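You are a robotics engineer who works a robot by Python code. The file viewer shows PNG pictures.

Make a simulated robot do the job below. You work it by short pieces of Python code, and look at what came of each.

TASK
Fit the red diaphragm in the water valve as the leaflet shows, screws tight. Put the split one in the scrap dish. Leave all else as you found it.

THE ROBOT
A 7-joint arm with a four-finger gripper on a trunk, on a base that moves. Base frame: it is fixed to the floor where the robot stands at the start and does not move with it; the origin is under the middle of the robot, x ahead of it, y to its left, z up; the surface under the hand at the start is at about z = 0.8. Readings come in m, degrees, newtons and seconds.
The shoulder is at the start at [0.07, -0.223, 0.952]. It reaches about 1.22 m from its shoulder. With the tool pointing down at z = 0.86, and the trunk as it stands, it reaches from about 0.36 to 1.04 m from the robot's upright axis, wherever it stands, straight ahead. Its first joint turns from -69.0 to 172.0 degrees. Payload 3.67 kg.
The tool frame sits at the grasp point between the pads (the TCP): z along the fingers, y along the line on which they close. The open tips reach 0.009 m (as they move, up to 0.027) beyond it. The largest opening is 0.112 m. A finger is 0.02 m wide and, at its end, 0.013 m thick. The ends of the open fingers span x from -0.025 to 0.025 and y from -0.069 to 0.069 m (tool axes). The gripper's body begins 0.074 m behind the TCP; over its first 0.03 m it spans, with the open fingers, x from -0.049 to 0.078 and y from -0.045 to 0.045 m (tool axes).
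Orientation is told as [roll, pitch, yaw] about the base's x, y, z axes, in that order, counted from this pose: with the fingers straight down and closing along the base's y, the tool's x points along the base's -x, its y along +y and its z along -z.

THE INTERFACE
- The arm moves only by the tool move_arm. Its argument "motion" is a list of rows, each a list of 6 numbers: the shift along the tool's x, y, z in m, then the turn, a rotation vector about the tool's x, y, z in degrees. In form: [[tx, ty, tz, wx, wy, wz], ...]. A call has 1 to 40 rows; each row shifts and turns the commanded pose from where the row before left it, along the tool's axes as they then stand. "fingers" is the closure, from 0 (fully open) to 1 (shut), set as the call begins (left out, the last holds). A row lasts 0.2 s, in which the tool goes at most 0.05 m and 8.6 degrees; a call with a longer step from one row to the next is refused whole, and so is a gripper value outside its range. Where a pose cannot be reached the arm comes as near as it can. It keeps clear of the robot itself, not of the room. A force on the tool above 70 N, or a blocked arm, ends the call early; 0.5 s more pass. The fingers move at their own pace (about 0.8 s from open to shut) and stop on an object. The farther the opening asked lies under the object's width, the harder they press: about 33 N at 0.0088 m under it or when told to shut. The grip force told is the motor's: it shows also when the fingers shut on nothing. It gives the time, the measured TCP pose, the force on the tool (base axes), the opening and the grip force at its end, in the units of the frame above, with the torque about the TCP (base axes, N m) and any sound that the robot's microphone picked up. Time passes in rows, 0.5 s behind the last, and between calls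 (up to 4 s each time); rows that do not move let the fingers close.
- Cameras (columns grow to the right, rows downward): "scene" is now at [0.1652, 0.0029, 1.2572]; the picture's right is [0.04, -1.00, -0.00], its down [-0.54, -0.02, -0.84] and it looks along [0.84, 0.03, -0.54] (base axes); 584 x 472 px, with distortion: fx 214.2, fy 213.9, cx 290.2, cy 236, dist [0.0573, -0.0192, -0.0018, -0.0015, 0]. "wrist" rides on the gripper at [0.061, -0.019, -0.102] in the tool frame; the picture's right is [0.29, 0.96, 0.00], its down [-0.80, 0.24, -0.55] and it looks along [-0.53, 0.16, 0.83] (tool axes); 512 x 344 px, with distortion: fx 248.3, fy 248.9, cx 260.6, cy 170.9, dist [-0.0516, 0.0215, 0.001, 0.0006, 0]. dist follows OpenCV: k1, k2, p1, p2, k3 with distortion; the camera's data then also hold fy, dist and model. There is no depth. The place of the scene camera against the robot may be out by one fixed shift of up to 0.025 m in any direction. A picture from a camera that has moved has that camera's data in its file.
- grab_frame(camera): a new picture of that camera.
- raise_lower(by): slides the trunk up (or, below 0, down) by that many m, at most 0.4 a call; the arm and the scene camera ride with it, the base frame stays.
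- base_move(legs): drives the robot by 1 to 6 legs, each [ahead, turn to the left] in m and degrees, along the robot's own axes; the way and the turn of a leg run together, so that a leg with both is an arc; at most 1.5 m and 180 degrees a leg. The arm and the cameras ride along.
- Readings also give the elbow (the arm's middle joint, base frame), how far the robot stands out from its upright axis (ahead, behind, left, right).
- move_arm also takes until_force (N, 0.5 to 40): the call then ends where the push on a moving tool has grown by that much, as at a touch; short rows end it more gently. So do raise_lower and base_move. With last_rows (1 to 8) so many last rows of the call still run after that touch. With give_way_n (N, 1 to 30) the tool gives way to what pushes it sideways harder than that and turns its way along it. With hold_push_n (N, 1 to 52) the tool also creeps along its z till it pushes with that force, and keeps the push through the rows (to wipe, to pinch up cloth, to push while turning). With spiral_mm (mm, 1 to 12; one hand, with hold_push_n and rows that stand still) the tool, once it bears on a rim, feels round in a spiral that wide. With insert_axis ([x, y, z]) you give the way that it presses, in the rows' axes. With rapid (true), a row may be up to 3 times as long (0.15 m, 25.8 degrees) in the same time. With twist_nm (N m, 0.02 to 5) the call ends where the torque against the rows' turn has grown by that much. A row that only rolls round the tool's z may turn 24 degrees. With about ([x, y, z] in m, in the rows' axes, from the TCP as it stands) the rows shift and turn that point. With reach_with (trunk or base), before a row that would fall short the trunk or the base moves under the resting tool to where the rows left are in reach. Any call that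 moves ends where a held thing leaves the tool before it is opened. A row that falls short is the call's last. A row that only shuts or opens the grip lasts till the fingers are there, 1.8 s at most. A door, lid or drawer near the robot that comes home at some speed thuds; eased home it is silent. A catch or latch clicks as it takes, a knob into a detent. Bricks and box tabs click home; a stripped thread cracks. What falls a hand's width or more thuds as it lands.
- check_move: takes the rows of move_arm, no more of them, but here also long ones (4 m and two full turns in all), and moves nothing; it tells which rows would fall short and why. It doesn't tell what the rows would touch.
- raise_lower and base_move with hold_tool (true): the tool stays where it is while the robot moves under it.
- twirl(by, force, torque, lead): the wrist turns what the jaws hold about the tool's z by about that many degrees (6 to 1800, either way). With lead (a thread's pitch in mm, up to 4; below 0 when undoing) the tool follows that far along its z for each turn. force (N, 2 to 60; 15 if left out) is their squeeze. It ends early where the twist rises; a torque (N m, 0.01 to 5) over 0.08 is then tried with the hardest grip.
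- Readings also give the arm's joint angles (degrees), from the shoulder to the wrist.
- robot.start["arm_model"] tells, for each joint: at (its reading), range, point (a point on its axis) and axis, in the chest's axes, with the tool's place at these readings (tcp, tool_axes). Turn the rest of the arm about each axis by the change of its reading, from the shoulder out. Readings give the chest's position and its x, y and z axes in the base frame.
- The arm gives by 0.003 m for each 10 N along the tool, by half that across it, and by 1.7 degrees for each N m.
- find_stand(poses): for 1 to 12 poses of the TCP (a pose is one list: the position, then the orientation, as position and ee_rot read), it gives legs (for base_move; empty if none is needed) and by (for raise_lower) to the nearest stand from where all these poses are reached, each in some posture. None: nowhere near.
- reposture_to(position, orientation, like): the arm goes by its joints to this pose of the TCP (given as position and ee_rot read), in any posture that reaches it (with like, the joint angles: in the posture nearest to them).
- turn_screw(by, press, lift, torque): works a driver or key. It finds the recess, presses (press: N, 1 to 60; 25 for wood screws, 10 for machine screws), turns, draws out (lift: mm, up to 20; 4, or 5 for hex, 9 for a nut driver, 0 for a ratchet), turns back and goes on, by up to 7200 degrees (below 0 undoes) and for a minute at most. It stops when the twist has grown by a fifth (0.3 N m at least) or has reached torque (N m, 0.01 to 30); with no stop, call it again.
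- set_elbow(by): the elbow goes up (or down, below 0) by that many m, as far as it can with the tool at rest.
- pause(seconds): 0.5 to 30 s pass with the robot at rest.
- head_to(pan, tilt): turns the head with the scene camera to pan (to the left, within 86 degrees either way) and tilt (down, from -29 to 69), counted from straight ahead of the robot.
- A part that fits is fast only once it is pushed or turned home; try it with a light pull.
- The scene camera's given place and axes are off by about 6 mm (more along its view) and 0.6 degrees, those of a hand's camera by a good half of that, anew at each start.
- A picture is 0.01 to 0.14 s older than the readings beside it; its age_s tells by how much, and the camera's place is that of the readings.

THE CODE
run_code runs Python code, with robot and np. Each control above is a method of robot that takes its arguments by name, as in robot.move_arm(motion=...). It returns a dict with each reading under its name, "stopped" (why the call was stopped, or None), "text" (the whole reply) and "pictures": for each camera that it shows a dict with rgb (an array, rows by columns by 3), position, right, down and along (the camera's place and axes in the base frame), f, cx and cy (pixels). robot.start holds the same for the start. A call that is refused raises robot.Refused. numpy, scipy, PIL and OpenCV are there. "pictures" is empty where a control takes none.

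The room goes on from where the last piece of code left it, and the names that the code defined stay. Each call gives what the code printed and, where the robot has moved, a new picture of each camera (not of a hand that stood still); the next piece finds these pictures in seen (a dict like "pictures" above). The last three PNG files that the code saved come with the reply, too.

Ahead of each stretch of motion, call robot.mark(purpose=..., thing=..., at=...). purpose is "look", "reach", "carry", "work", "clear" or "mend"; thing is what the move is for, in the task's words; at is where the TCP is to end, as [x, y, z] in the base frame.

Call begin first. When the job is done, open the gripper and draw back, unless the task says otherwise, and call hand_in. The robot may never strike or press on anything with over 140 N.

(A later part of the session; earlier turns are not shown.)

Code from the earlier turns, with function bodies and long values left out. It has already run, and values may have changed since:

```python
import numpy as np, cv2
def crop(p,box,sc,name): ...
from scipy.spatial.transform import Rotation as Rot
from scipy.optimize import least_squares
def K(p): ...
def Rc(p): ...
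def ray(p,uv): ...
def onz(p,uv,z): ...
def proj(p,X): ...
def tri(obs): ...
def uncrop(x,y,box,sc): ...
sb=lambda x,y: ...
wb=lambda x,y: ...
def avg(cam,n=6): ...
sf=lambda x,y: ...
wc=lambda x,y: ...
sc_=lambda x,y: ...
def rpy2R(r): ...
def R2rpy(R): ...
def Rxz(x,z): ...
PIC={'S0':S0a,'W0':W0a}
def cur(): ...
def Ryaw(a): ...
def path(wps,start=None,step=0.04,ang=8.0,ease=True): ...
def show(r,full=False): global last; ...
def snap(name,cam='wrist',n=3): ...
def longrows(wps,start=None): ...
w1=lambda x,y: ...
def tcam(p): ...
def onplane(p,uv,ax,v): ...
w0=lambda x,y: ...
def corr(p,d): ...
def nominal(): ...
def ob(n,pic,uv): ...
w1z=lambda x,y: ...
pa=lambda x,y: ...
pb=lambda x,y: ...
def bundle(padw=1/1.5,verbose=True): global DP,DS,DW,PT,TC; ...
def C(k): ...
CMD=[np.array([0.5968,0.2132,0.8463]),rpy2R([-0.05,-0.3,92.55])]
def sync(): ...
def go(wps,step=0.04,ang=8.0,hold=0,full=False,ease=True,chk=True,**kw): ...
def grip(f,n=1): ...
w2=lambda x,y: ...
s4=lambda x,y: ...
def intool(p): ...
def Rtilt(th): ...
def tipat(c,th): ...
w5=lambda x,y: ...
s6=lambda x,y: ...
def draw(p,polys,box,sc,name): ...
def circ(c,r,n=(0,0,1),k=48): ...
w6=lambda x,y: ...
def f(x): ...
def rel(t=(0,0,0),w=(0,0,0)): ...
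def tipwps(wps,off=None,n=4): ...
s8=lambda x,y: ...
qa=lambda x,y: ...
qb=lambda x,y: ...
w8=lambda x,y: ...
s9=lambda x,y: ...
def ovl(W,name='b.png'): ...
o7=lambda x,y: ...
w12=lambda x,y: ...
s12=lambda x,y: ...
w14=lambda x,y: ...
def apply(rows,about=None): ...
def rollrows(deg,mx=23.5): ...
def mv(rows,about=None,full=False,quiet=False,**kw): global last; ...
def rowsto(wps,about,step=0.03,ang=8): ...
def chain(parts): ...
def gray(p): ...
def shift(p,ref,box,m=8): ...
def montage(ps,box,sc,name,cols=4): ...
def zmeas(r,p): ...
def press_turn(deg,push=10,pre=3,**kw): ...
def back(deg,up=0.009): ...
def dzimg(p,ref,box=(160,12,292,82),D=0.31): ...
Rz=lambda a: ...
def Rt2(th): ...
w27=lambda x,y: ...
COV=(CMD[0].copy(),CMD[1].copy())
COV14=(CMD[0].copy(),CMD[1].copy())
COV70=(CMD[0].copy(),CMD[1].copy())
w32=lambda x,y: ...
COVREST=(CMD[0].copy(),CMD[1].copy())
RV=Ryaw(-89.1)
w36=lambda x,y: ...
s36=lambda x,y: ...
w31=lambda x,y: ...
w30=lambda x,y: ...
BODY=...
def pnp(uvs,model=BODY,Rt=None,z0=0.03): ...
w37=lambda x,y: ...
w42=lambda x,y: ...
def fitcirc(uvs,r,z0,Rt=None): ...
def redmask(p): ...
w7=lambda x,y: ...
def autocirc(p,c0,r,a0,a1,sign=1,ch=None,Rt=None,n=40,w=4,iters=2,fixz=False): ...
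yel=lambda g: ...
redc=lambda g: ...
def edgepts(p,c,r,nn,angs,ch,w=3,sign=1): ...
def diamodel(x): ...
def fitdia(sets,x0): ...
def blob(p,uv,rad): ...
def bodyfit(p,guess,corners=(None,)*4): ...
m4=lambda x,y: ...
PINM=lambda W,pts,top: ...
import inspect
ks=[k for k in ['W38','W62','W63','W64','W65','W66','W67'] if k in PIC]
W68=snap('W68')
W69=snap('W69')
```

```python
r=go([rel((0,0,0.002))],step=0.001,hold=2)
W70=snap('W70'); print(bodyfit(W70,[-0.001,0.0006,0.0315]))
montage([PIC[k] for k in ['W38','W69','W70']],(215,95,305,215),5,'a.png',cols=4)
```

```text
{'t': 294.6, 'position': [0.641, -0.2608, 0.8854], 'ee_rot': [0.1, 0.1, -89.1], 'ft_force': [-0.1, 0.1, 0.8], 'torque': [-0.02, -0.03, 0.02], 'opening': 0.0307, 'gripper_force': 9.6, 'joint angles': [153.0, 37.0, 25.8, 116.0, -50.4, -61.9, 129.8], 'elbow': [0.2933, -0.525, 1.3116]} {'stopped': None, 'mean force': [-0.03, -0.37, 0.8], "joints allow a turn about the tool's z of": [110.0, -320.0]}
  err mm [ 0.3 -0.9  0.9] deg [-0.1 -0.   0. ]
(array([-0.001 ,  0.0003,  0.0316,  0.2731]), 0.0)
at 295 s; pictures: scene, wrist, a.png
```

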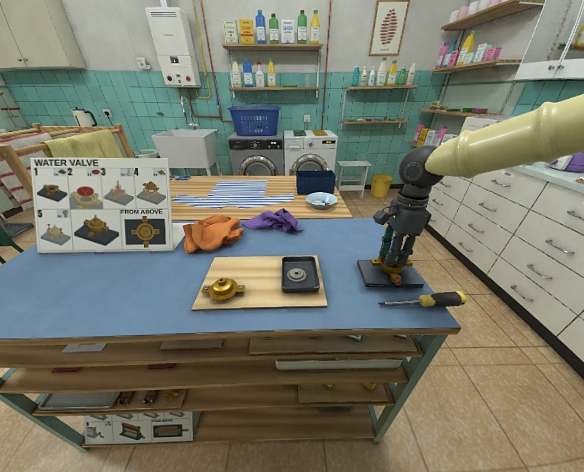

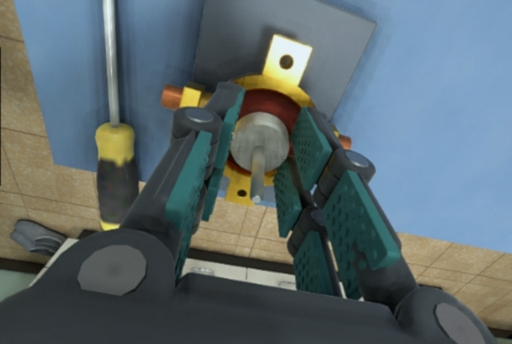

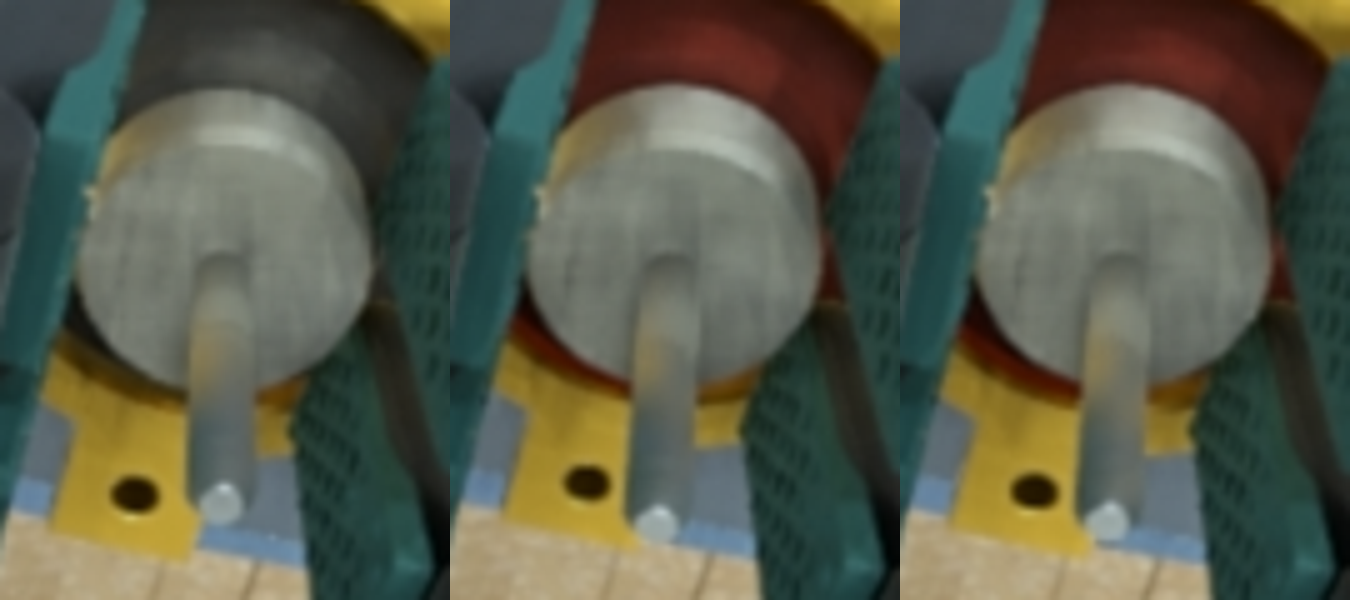

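```python
robot.mark(purpose="clear",thing="push pin",at=[0.6415,-0.2608,0.945])
grip(0.62)
W71=snap('W71')
r=go([(np.array([0.6415,-0.2608,0.945]),RV)],step=0.025,hold=1)
W72=snap('W72');S72=snap('S72','scene')
print(bodyfit(W72,[0,0,0.09]),bodyfit(PIC['W36'],[0,0,0.09]))
montage([PIC[k] for k in ['W36','W72']],(215,50,315,170),8,'a.png',cols=4)
montage([PIC[k] for k in ['S36','S72']],(360,225,430,295),12,'b.png',cols=4)
montage([PIC[k] for k in ['W37','W38','W71']],(215,95,305,215),5,'c.png',cols=4)
```

```text
{'t': 295.3, 'position': [0.6403, -0.2605, 0.8849], 'ee_rot': [0.1, 0.1, -89.1], 'ft_force': [0.4, 0.6, -0.3], 'torque': [0.0, 0.04, -0.01], 'opening': 0.0421, 'gripper_force': 0.0, 'joint angles': [152.9, 37.0, 25.8, 116.0, -50.4, -61.8, 129.8], 'elbow': [0.2915, -0.5209, 1.3104]} {'stopped': None, 'mean force': [0.11, -0.15, 0.42], "joints allow a turn about the tool's z of": [110.0, -320.0]}
{'t': 296.7, 'position': [0.642, -0.2614, 0.9443], 'ee_rot': [0.1, 0.1, -89.1], 'ft_force': [0.0, -0.2, -0.3], 'torque': [0.0, -0.01, 0.0], 'opening': 0.0421, 'gripper_force': 0.1, 'joint angles': [156.4, 37.2, 27.7, 113.2, -46.9, -67.8, 127.7], 'elbow': [0.2685, -0.5244, 1.324]} {'stopped': None, "joints allow a turn about the tool's z of": [100.0, -320.0]}
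  err mm [ 0.5 -0.6 -0.7] deg [ 0.1 -0.1 -0. ]
(array([-0.0002, -0.0006,  0.0902,  0.1743]), 0.0) (array([ 0.0007, -0.0005,  0.0899,  0.3539]), 0.0)
at 297 s; pictures: scene, wrist, a.png, b.png, c.png
```

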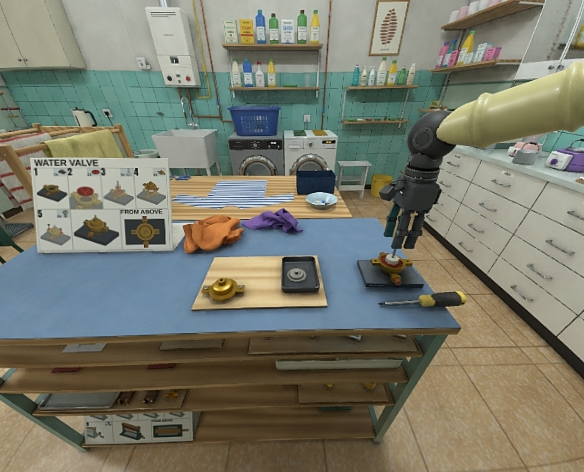

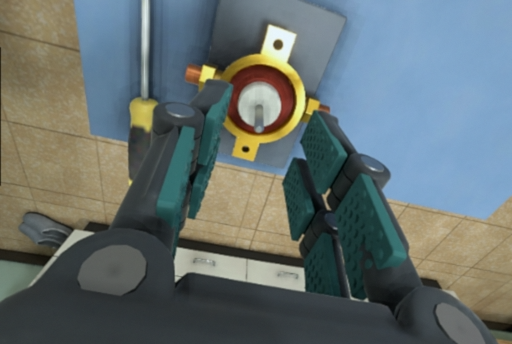

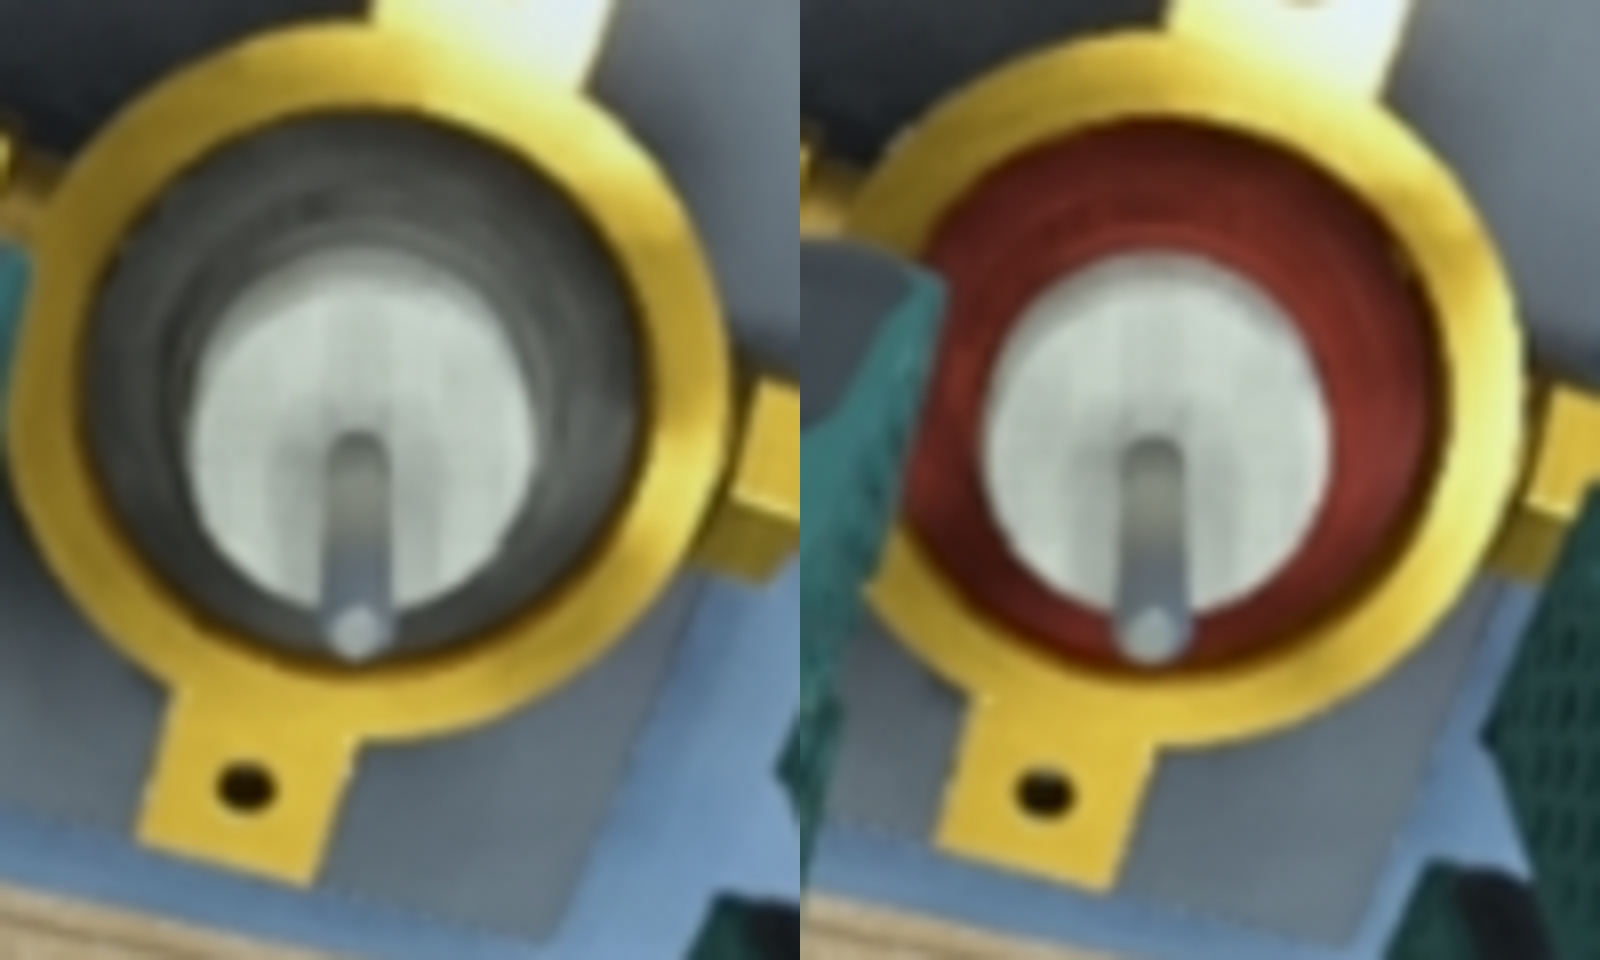

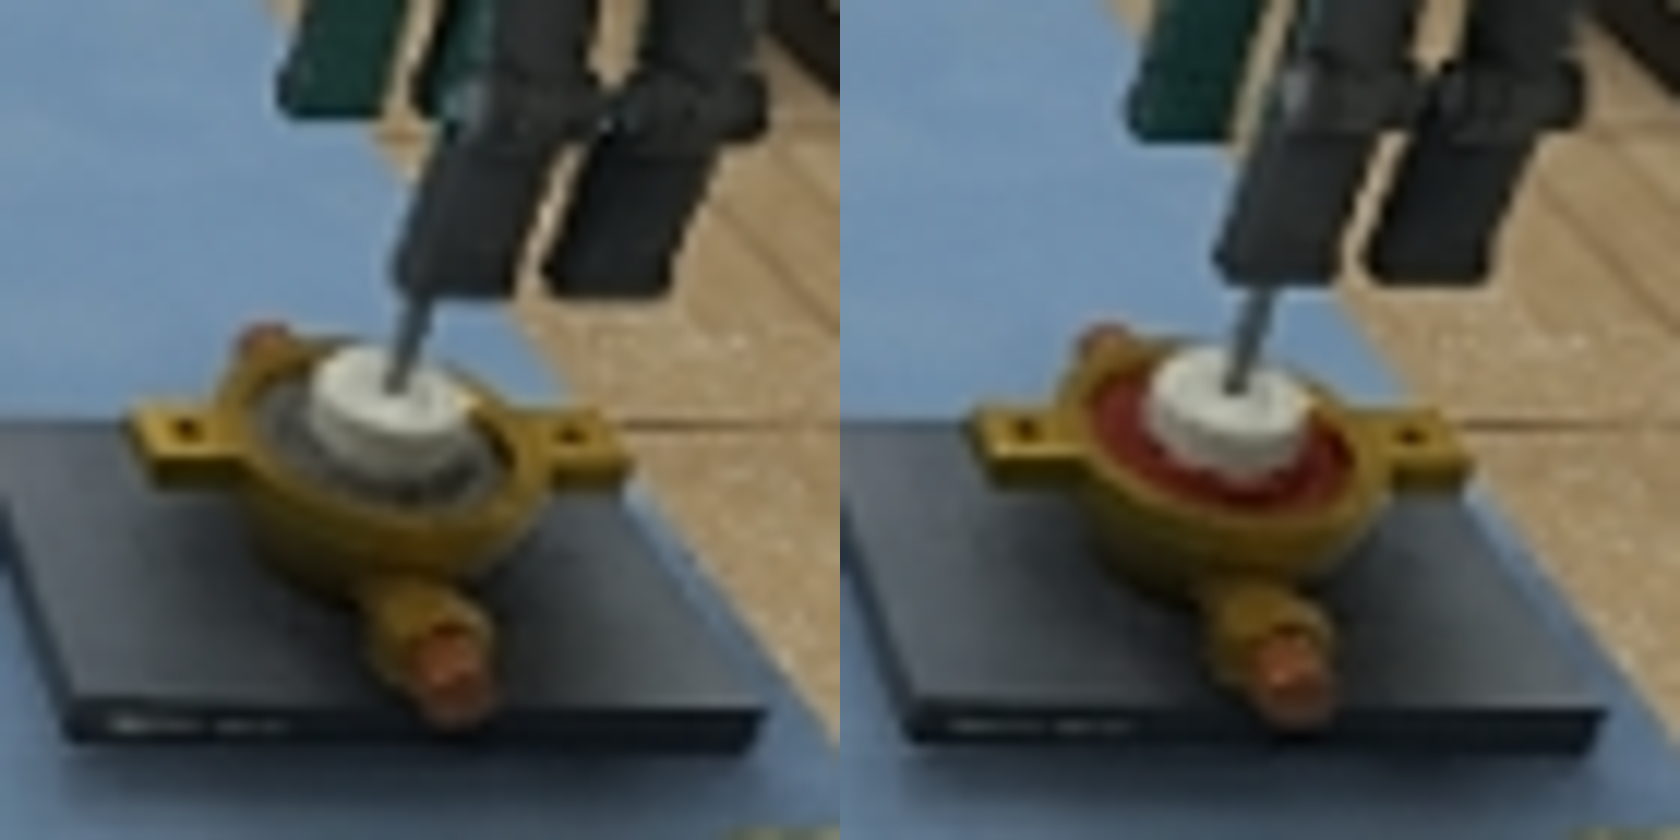

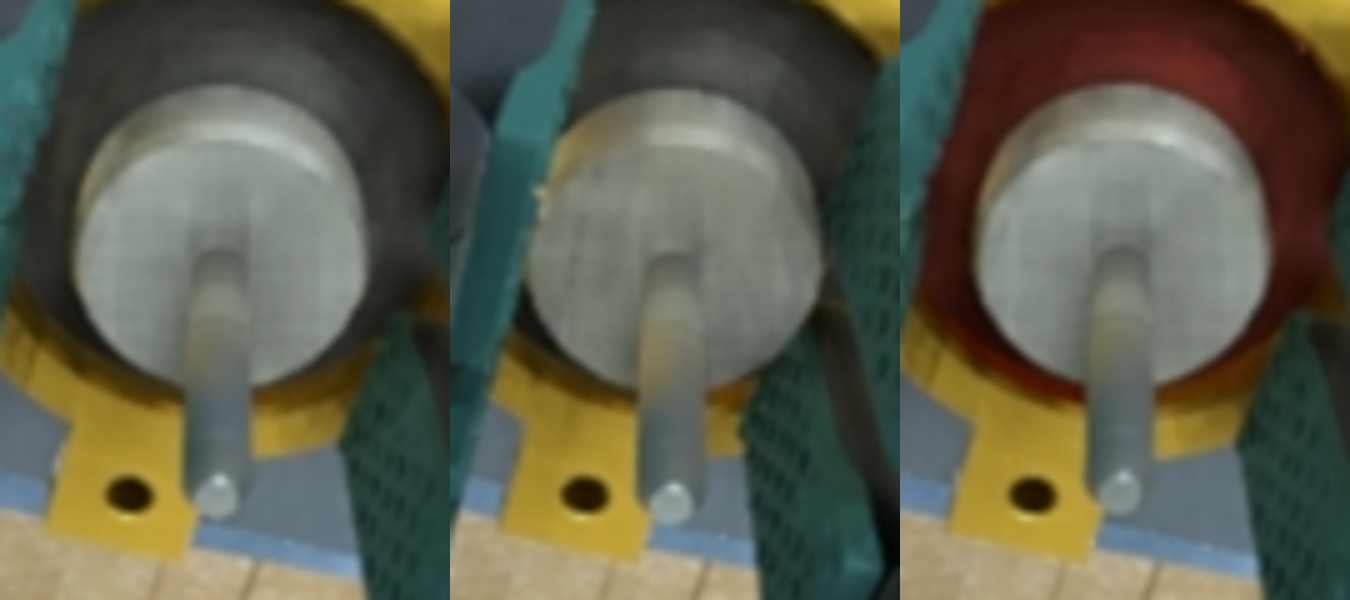

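```python
ks=['W28','W29','W30','W31','W32','W33','W34','W35']
montage([PIC[k] for k in ks],(170,20,350,240),2,'a.png',cols=4)
for k in ks: print(k,PIC[k]['tcp'].round(4),PIC[k]['opening'],Rot.from_matrix(PIC[k]['Rt']@RV.T).as_rotvec(degrees=True).round(1))
print(COVREST,COV,COV14,COV70)
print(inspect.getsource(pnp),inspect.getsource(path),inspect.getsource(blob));print(BODY)
crop(S72,(180,250,340,320),8,'b.png')
```

```text
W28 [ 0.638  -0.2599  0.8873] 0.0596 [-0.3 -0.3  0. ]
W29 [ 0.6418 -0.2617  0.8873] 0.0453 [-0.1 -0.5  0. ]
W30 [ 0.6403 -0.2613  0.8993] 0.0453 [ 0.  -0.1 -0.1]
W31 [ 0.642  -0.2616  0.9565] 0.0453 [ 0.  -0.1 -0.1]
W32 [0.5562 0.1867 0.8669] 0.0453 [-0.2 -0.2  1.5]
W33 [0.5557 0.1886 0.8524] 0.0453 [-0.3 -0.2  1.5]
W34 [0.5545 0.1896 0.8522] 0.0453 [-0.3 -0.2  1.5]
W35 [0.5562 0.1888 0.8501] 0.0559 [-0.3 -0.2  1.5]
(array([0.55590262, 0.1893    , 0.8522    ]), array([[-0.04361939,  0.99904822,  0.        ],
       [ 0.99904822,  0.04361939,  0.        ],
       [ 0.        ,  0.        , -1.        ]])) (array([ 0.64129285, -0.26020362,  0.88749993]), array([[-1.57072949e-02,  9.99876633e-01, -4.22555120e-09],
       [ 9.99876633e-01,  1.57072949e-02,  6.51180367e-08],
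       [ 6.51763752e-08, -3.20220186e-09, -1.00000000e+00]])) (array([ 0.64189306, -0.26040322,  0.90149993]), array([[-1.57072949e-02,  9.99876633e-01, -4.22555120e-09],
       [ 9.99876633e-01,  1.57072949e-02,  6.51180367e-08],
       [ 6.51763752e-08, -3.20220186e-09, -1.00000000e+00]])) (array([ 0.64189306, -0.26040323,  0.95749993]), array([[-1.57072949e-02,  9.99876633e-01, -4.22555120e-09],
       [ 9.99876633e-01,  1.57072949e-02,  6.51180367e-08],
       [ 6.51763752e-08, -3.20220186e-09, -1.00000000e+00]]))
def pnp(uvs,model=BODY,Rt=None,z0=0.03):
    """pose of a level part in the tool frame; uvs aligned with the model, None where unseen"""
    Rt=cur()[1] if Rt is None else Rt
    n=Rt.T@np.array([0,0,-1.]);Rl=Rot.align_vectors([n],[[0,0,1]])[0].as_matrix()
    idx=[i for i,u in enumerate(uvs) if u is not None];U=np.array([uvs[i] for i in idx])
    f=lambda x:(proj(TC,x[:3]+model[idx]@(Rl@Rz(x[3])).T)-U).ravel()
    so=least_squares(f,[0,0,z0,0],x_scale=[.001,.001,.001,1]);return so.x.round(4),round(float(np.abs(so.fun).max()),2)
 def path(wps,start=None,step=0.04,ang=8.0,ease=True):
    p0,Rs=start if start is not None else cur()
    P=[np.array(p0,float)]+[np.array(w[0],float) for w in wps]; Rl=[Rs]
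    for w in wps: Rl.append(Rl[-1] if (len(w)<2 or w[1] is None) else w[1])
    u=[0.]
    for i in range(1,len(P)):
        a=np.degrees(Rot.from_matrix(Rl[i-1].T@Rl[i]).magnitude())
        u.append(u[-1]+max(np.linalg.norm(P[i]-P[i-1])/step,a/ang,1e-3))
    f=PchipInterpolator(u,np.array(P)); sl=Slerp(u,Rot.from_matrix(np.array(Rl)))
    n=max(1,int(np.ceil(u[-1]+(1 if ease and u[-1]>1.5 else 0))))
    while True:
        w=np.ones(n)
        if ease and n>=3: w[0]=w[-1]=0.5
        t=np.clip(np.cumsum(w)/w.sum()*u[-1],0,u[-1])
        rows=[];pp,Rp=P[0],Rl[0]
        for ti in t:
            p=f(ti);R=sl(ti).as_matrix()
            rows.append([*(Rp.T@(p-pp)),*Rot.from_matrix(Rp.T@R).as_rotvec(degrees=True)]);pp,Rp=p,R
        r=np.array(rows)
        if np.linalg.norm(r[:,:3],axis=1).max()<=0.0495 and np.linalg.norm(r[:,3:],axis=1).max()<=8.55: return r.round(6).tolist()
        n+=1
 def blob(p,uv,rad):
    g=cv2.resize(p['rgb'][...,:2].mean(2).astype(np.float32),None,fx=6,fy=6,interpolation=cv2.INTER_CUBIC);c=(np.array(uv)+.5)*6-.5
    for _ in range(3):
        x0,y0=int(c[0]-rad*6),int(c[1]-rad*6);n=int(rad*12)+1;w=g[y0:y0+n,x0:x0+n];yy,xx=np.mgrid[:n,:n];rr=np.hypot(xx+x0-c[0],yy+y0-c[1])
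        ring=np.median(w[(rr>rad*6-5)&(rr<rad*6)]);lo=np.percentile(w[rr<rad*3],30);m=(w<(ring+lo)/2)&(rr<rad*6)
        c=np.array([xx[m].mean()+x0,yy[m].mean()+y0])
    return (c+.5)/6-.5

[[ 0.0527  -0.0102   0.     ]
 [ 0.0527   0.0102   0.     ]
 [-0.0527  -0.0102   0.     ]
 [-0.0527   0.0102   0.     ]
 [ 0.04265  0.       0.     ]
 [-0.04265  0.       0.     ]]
at 297 s; pictures: a.png, b.png
```

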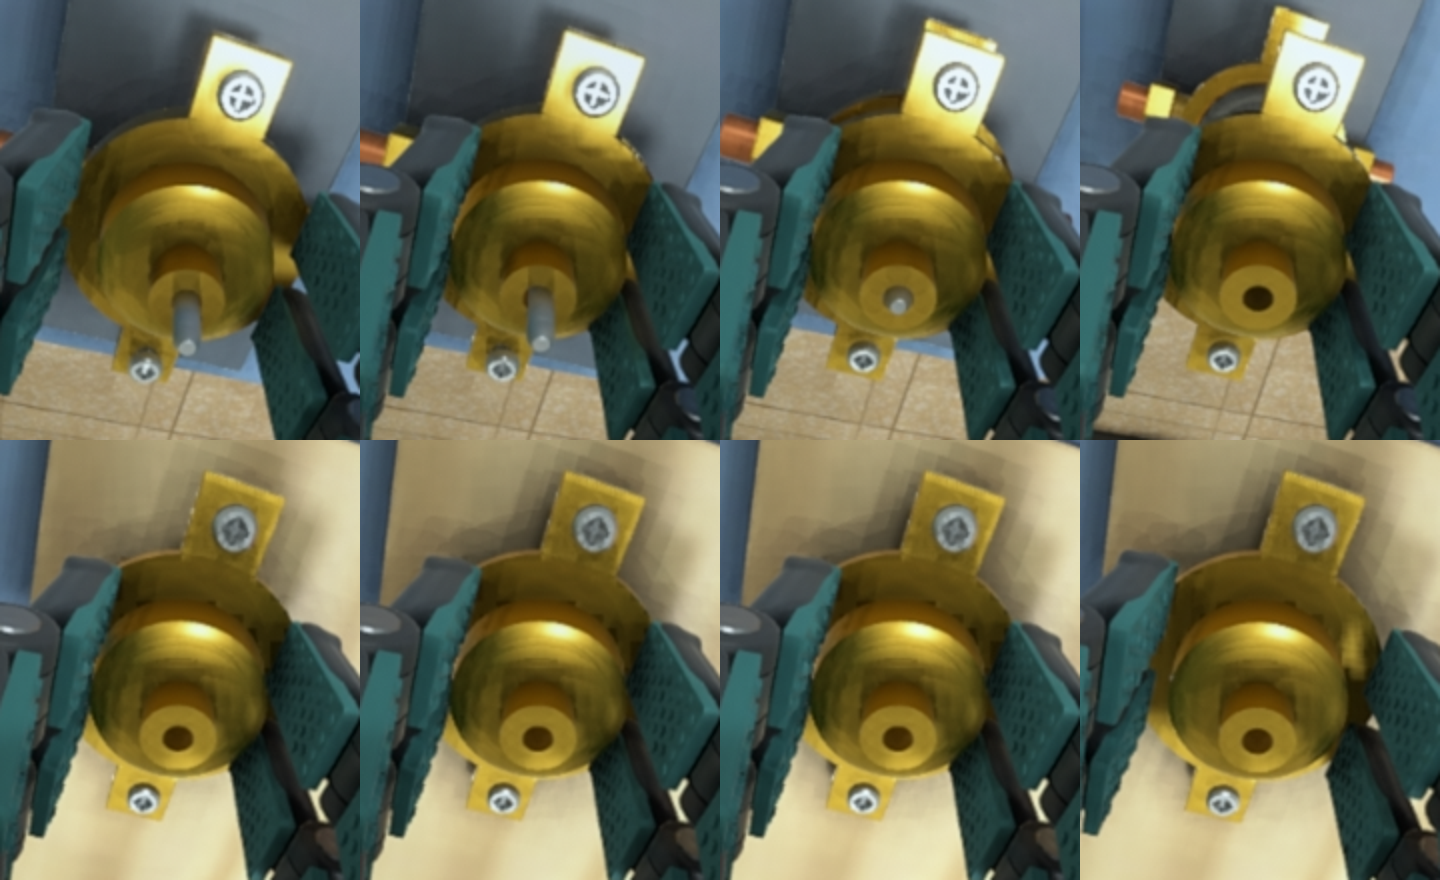

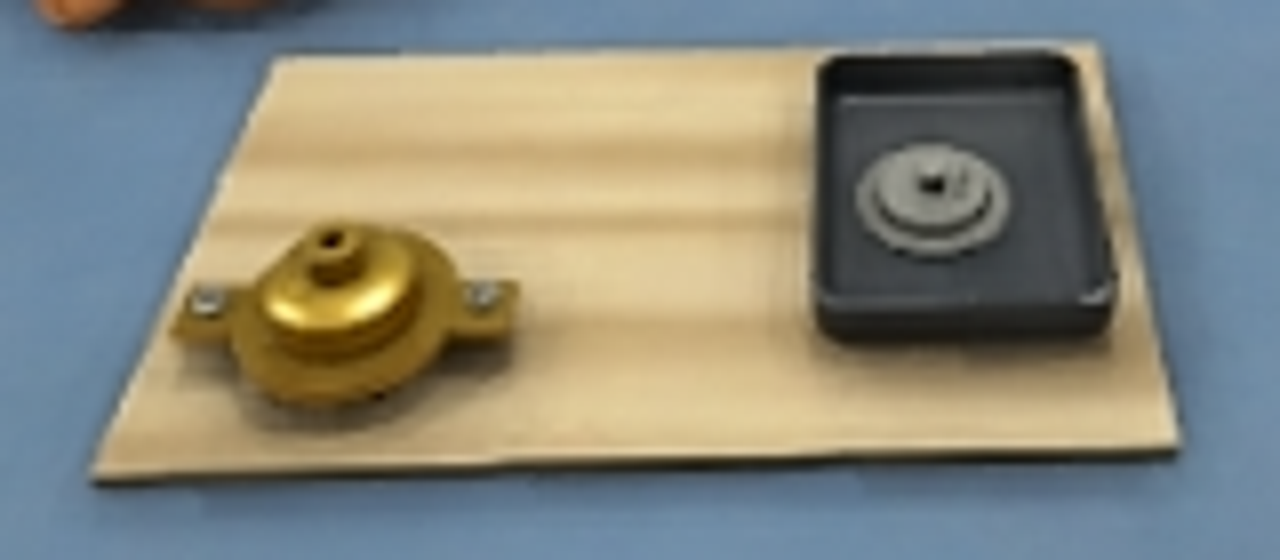

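```python
robot.mark(purpose="reach",thing="cover",at=[0.5559,0.1893,0.852])
pc,Rc=COVREST
r=go([(np.array([0.632,-0.20,0.955]),None),(np.array([0.566,0.15,0.935]),Rc),(pc+[0,0,0.045],Rc),(pc+[0,0,0.004],Rc)],step=0.045,hold=1,fingers=0.5)
W73=snap('W73')
montage([PIC[k] for k in ['W34','W35','W73']],(170,20,350,240),3,'a.png',cols=4)
for box in [(255,30,320,90),(235,150,285,190),(220,190,260,215)]: print(shift(W73,PIC['W34'],box),shift(PIC['W35'],PIC['W34'],box))
```

```text
{'t': 299.9, 'position': [0.5555, 0.1904, 0.8575], 'ee_rot': [-0.1, -0.3, -87.6], 'ft_force': [-1.4, -0.2, -0.2], 'torque': [-0.02, -0.01, -0.04], 'opening': 0.0558, 'gripper_force': 0.1, 'joint angles': [145.0, -3.6, 50.2, 107.3, -31.8, -51.2, 154.6], 'elbow': [0.3851, -0.1614, 1.3562]} {'stopped': None, "joints allow a turn about the tool's z of": [30.0, -350.0]}
  err mm [-0.4  1.1  1.3] deg [-0.3  0.1 -0.1]
(array([-5., -1.]), 0.9390681982040405) (array([0., 0.]), 0.9882915616035461)
(array([-3.5       , -5.83333333]), 0.9087777137756348) (array([-0.16666667,  1.16666667]), 0.9670912027359009)
(array([-2.16666667, -5.5       ]), 0.9611124396324158) (array([-0.33333333,  1.        ]), 0.9756905436515808)
at 300 s; pictures: scene, wrist, a.png
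```

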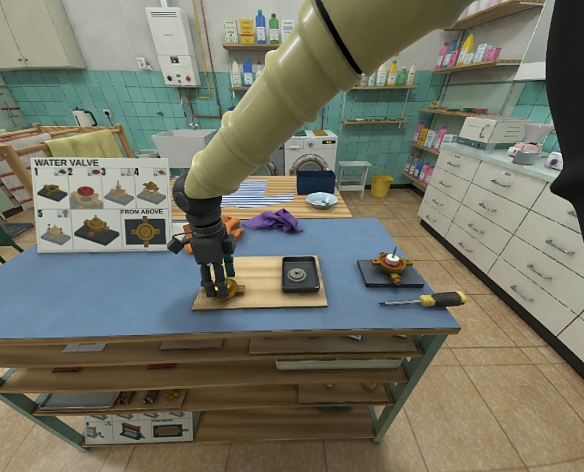

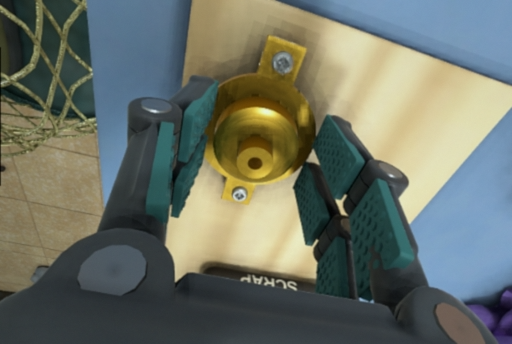

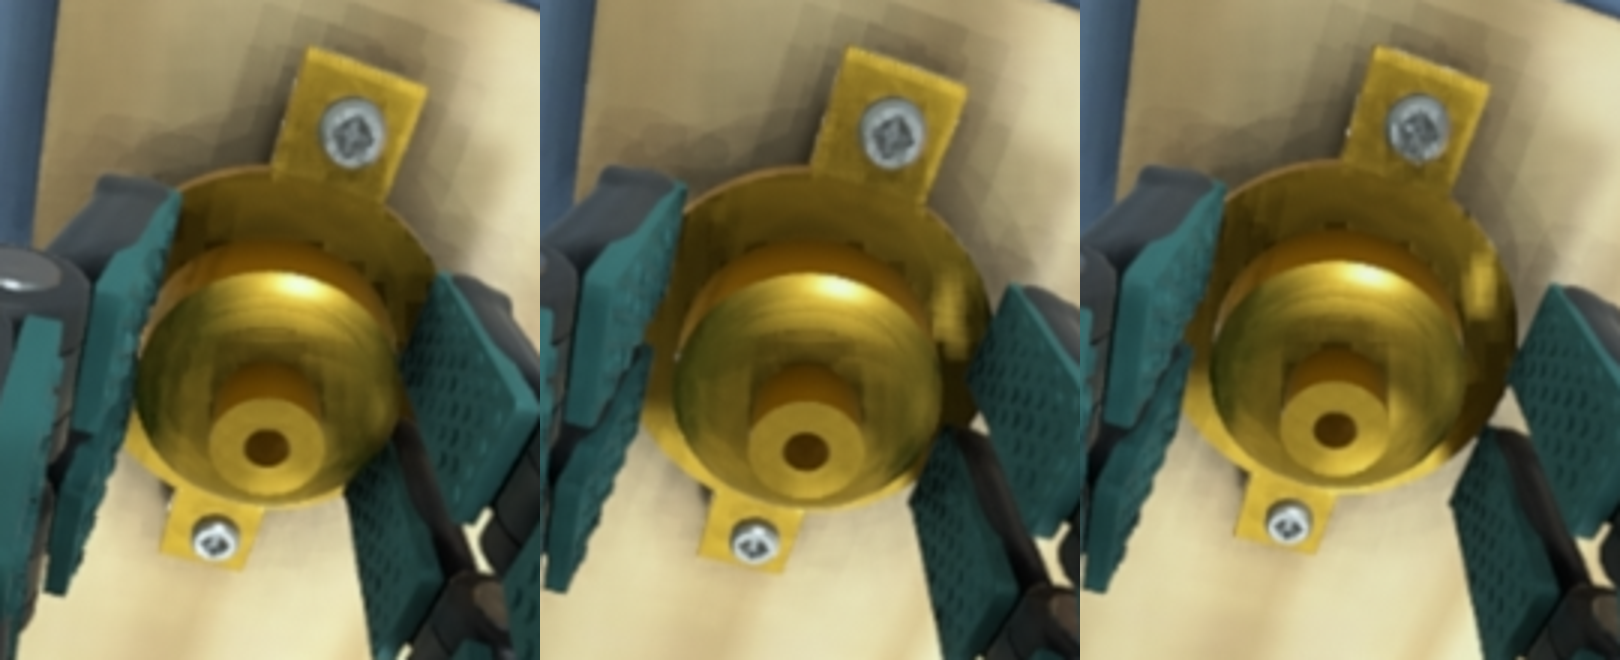

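```python
def totool(uv,z):
    so=least_squares(lambda x:(proj(TC,np.array([[x[0],x[1],z]]))[0]-uv),[0,0],x_scale=.001);return np.array([*so.x,z])
def feat(W,ref,boxes,m=10):
    return [np.array([(b[0]+b[2]-1)/2,(b[1]+b[3]-1)/2])+shift(W,ref,b,m)[0] for b in boxes]
CB=[(273,50,302,79),(233,191,251,209),(248,158,270,180)]
cuv=[np.array([(b[0]+b[2]-1)/2,(b[1]+b[3]-1)/2]) for b in CB]
CM=np.array([totool(cuv[0],0.0245),totool(cuv[1],0.0245),totool(cuv[2],-0.001)]);print(CM.round(4))
def covfit(W,ref=None):
    U=np.array(feat(W,PIC['W34'] if ref is None else ref,CB))
    so=least_squares(lambda x:(proj(TC,x[:3]+CM@Rz(x[3]).T)-U).ravel(),[0,0,0,0],x_scale=[.001,.001,.001,1]);return so.x.round(4),round(float(np.abs(so.fun).max()),2)
for k in ['W33','W35','W73']: print(k,covfit(PIC[k]))
```

```text
Traceback (most recent call last):
  File "code98", line 7, in <module>
    CM=np.array([totool(cuv[0],0.0245),totool(cuv[1],0.0245),totool(cuv[2],-0.001)]);print(CM.round(4))
                 ~~~~~~^^^^^^^^^^^^^^^
  File "code98", line 2, in totool
    so=least_squares(lambda x:(proj(TC,np.array([[x[0],x[1],z]]))[0]-uv),[0,0],x_scale=.001);return np.array([*so.x,z])
  File "code98", line 2, in <lambda>
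    so=least_squares(lambda x:(proj(TC,np.array([[x[0],x[1],z]]))[0]-uv),[0,0],x_scale=.001);return np.array([*so.x,z])
                               ~~~~^^^^^^^^^^^^^^^^^^^^^^^^^^^^^^
  File "code3", line 12, in proj
    X=np.atleast_2d(np.array(X,float));c=(X-p['position'])@Rc(p)
                                                           ~~^^^
TypeError: 'numpy.ndarray' object is not callable
at 300 s; pictures: none, as the robot has not moved
```

```python
def Rc(p): return np.array([p['right'],p['down'],p['along']],float).T
print(bodyfit(W72,[0,0,0.09]))
import types
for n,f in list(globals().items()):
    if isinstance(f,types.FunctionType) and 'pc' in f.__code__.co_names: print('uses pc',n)
CM=np.array([totool(cuv[0],0.0245),totool(cuv[1],0.0245),totool(cuv[2],-0.001)]);print(CM.round(4))
def covfit(W,ref=None):
    U=np.array(feat(W,PIC['W34'] if ref is None else ref,CB))
    so=least_squares(lambda x:(proj(TC,x[:3]+CM@Rz(x[3]).T)-U).ravel(),[0,0,0,0],x_scale=[.001,.001,.001,1]);return so.x.round(4),round(float(np.abs(so.fun).max()),2)
for k in ['W33','W35','W73']: print(k,covfit(PIC[k]))
```

```text
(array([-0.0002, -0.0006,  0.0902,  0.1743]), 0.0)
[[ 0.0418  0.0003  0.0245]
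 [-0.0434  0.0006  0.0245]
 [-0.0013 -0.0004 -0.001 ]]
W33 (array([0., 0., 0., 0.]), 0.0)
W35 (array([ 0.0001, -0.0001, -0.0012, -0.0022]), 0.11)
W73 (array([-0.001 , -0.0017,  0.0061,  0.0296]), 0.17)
at 300 s; pictures: none, as the robot has not moved
```

```python
r=go([rel((-0.0012,-0.0015,0.0052))],step=0.003,hold=1)
W74=snap('W74');print(covfit(W74))
if abs(covfit(W74)[0][2])<0.0016 and np.abs(covfit(W74)[0][:2]).max()<0.002:
    grip(1.0)
    W75=snap('W75');print(covfit(W75))
    montage([PIC[k] for k in ['W34','W74','W75']],(170,20,350,240),3,'a.png',cols=4)
```

```text
{'t': 300.9, 'position': [0.5557, 0.1874, 0.8517], 'ee_rot': [-0.2, -0.3, -87.6], 'ft_force': [0.2, 0.3, -0.3], 'torque': [-0.01, 0.04, -0.01], 'opening': 0.0558, 'gripper_force': 0.0, 'joint angles': [144.9, -3.9, 49.8, 107.8, -31.9, -50.3, 154.7], 'elbow': [0.3866, -0.1612, 1.3572]} {'stopped': None, "joints allow a turn about the tool's z of": [30.0, -350.0]}
  err mm [ 1.2 -0.6  0.7] deg [-0.3  0.2 -0.1]
(array([ 0.0009, -0.0004, -0.0009, -0.0678]), 0.14)
{'t': 301.8, 'position': [0.5559, 0.1878, 0.8517], 'ee_rot': [-0.2, -0.3, -87.6], 'ft_force': [0.0, 0.6, 0.7], 'torque': [0.01, -0.01, -0.02], 'opening': 0.0452, 'gripper_force': 32.5, 'joint angles': [144.9, -3.9, 49.8, 107.8, -31.9, -50.3, 154.7], 'elbow': [0.3855, -0.1588, 1.3589]} {'stopped': None, 'mean force': [-0.14, 0.14, 0.65], "joints allow a turn about the tool's z of": [30.0, -350.0]}
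(array([ 0.0001, -0.0002, -0.0008, -0.0884]), 0.37)
at 302 s; pictures: scene, wrist, a.png
```

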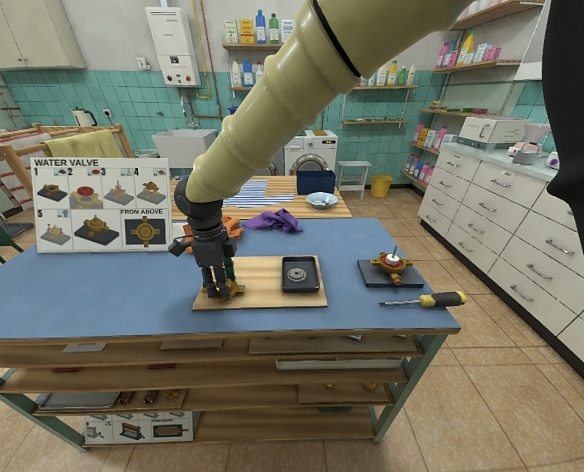

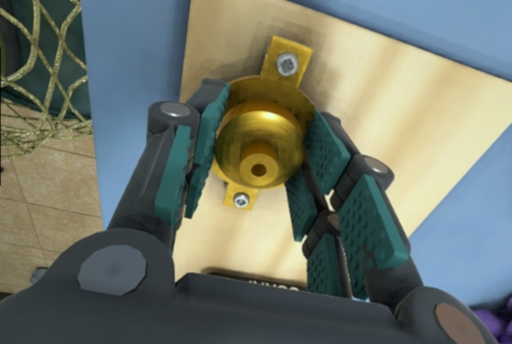

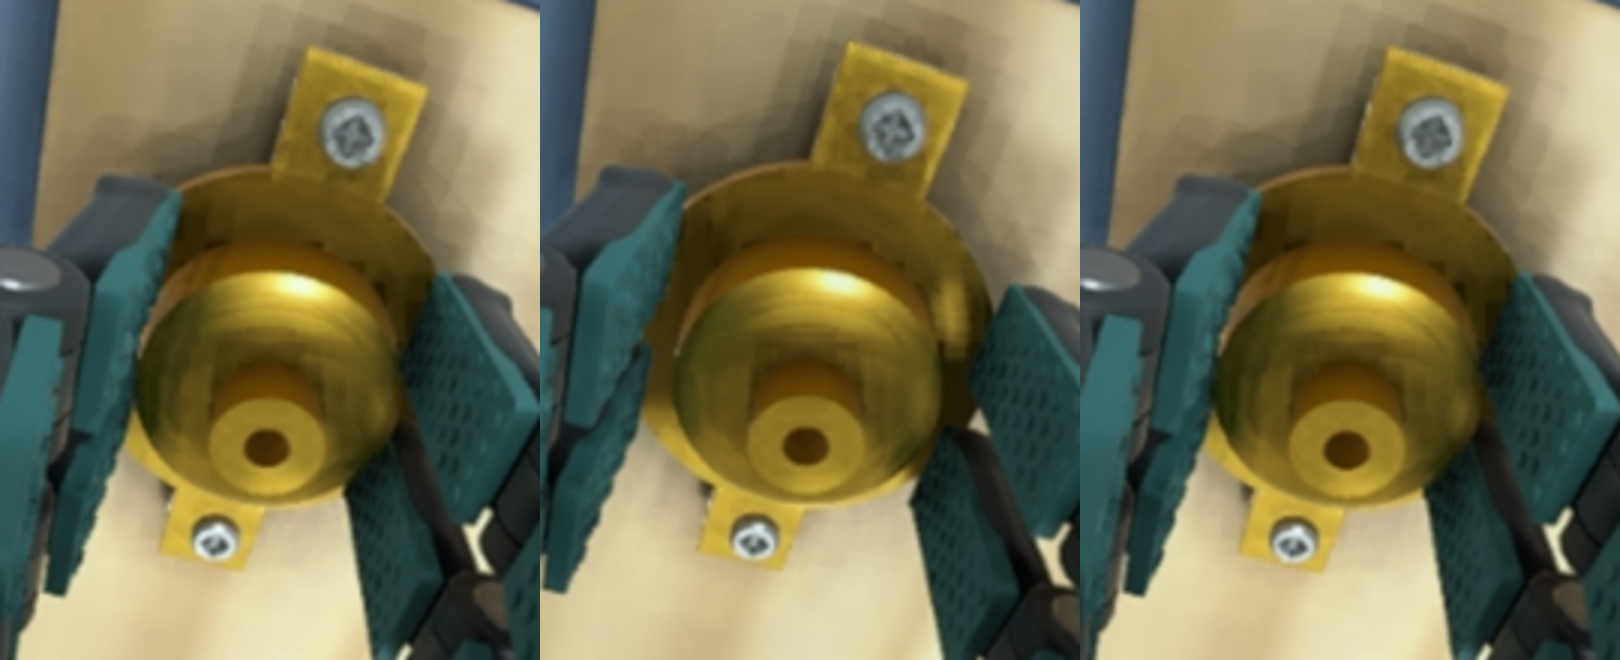

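```python
robot.mark(purpose="carry",thing="cover",at=[0.6415,-0.2608,0.887])
p0=CMD[0].copy()
r=go([(p0+[0,0,0.04],None),(np.array([0.572,0.12,0.945]),None),(np.array([0.632,-0.20,0.968]),RV),(np.array([0.6415,-0.2608,0.9565]),RV)],step=0.04,hold=2)
W76=snap('W76');S76=snap('S76','scene');print(covfit(W76))
montage([PIC[k] for k in ['W31','W76']],(170,10,350,230),5,'a.png',cols=4)
montage([PIC[k] for k in ['S31','S76']],(360,215,440,295),11,'b.png',cols=4)
for box in [(262,18,298,36),(186,58,222,84),(306,92,330,114),(273,50,302,79),(248,158,270,180)]: print(box,shift(W76,PIC['W31'],box))
```

```text
{'t': 305.2, 'position': [0.641, -0.2593, 0.9568], 'ee_rot': [-0.1, -0.2, -89.1], 'ft_force': [-0.6, -0.3, -2.3], 'torque': [0.0, 0.05, -0.01], 'opening': 0.0452, 'gripper_force': 32.8, 'joint angles': [156.8, 37.2, 28.5, 112.6, -46.5, -69.3, 127.7], 'elbow': [0.265, -0.5237, 1.3268]} {'stopped': None, 'mean force': [-0.15, -0.7, -1.98], "joints allow a turn about the tool's z of": [100.0, -320.0]}
  err mm [-0.5  1.5  0.3] deg [-0.2  0.1 -0. ]
(array([-7.2000e-03,  5.0000e-04,  9.4000e-03, -2.2827e+00]), 2.82)
(262, 18, 298, 36) (array([0.83333333, 2.5       ]), 0.9740391969680786)
(186, 58, 222, 84) (array([1.        , 1.33333333]), 0.9693692326545715)
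(306, 92, 330, 114) (array([0.33333333, 0.83333333]), 0.9362688660621643)
(273, 50, 302, 79) (array([-0.33333333, -0.16666667]), 0.9757965803146362)
(248, 158, 270, 180) (array([-0.16666667,  1.        ]), 0.9989433288574219)
at 305 s; pictures: scene, wrist, a.png, b.png
```

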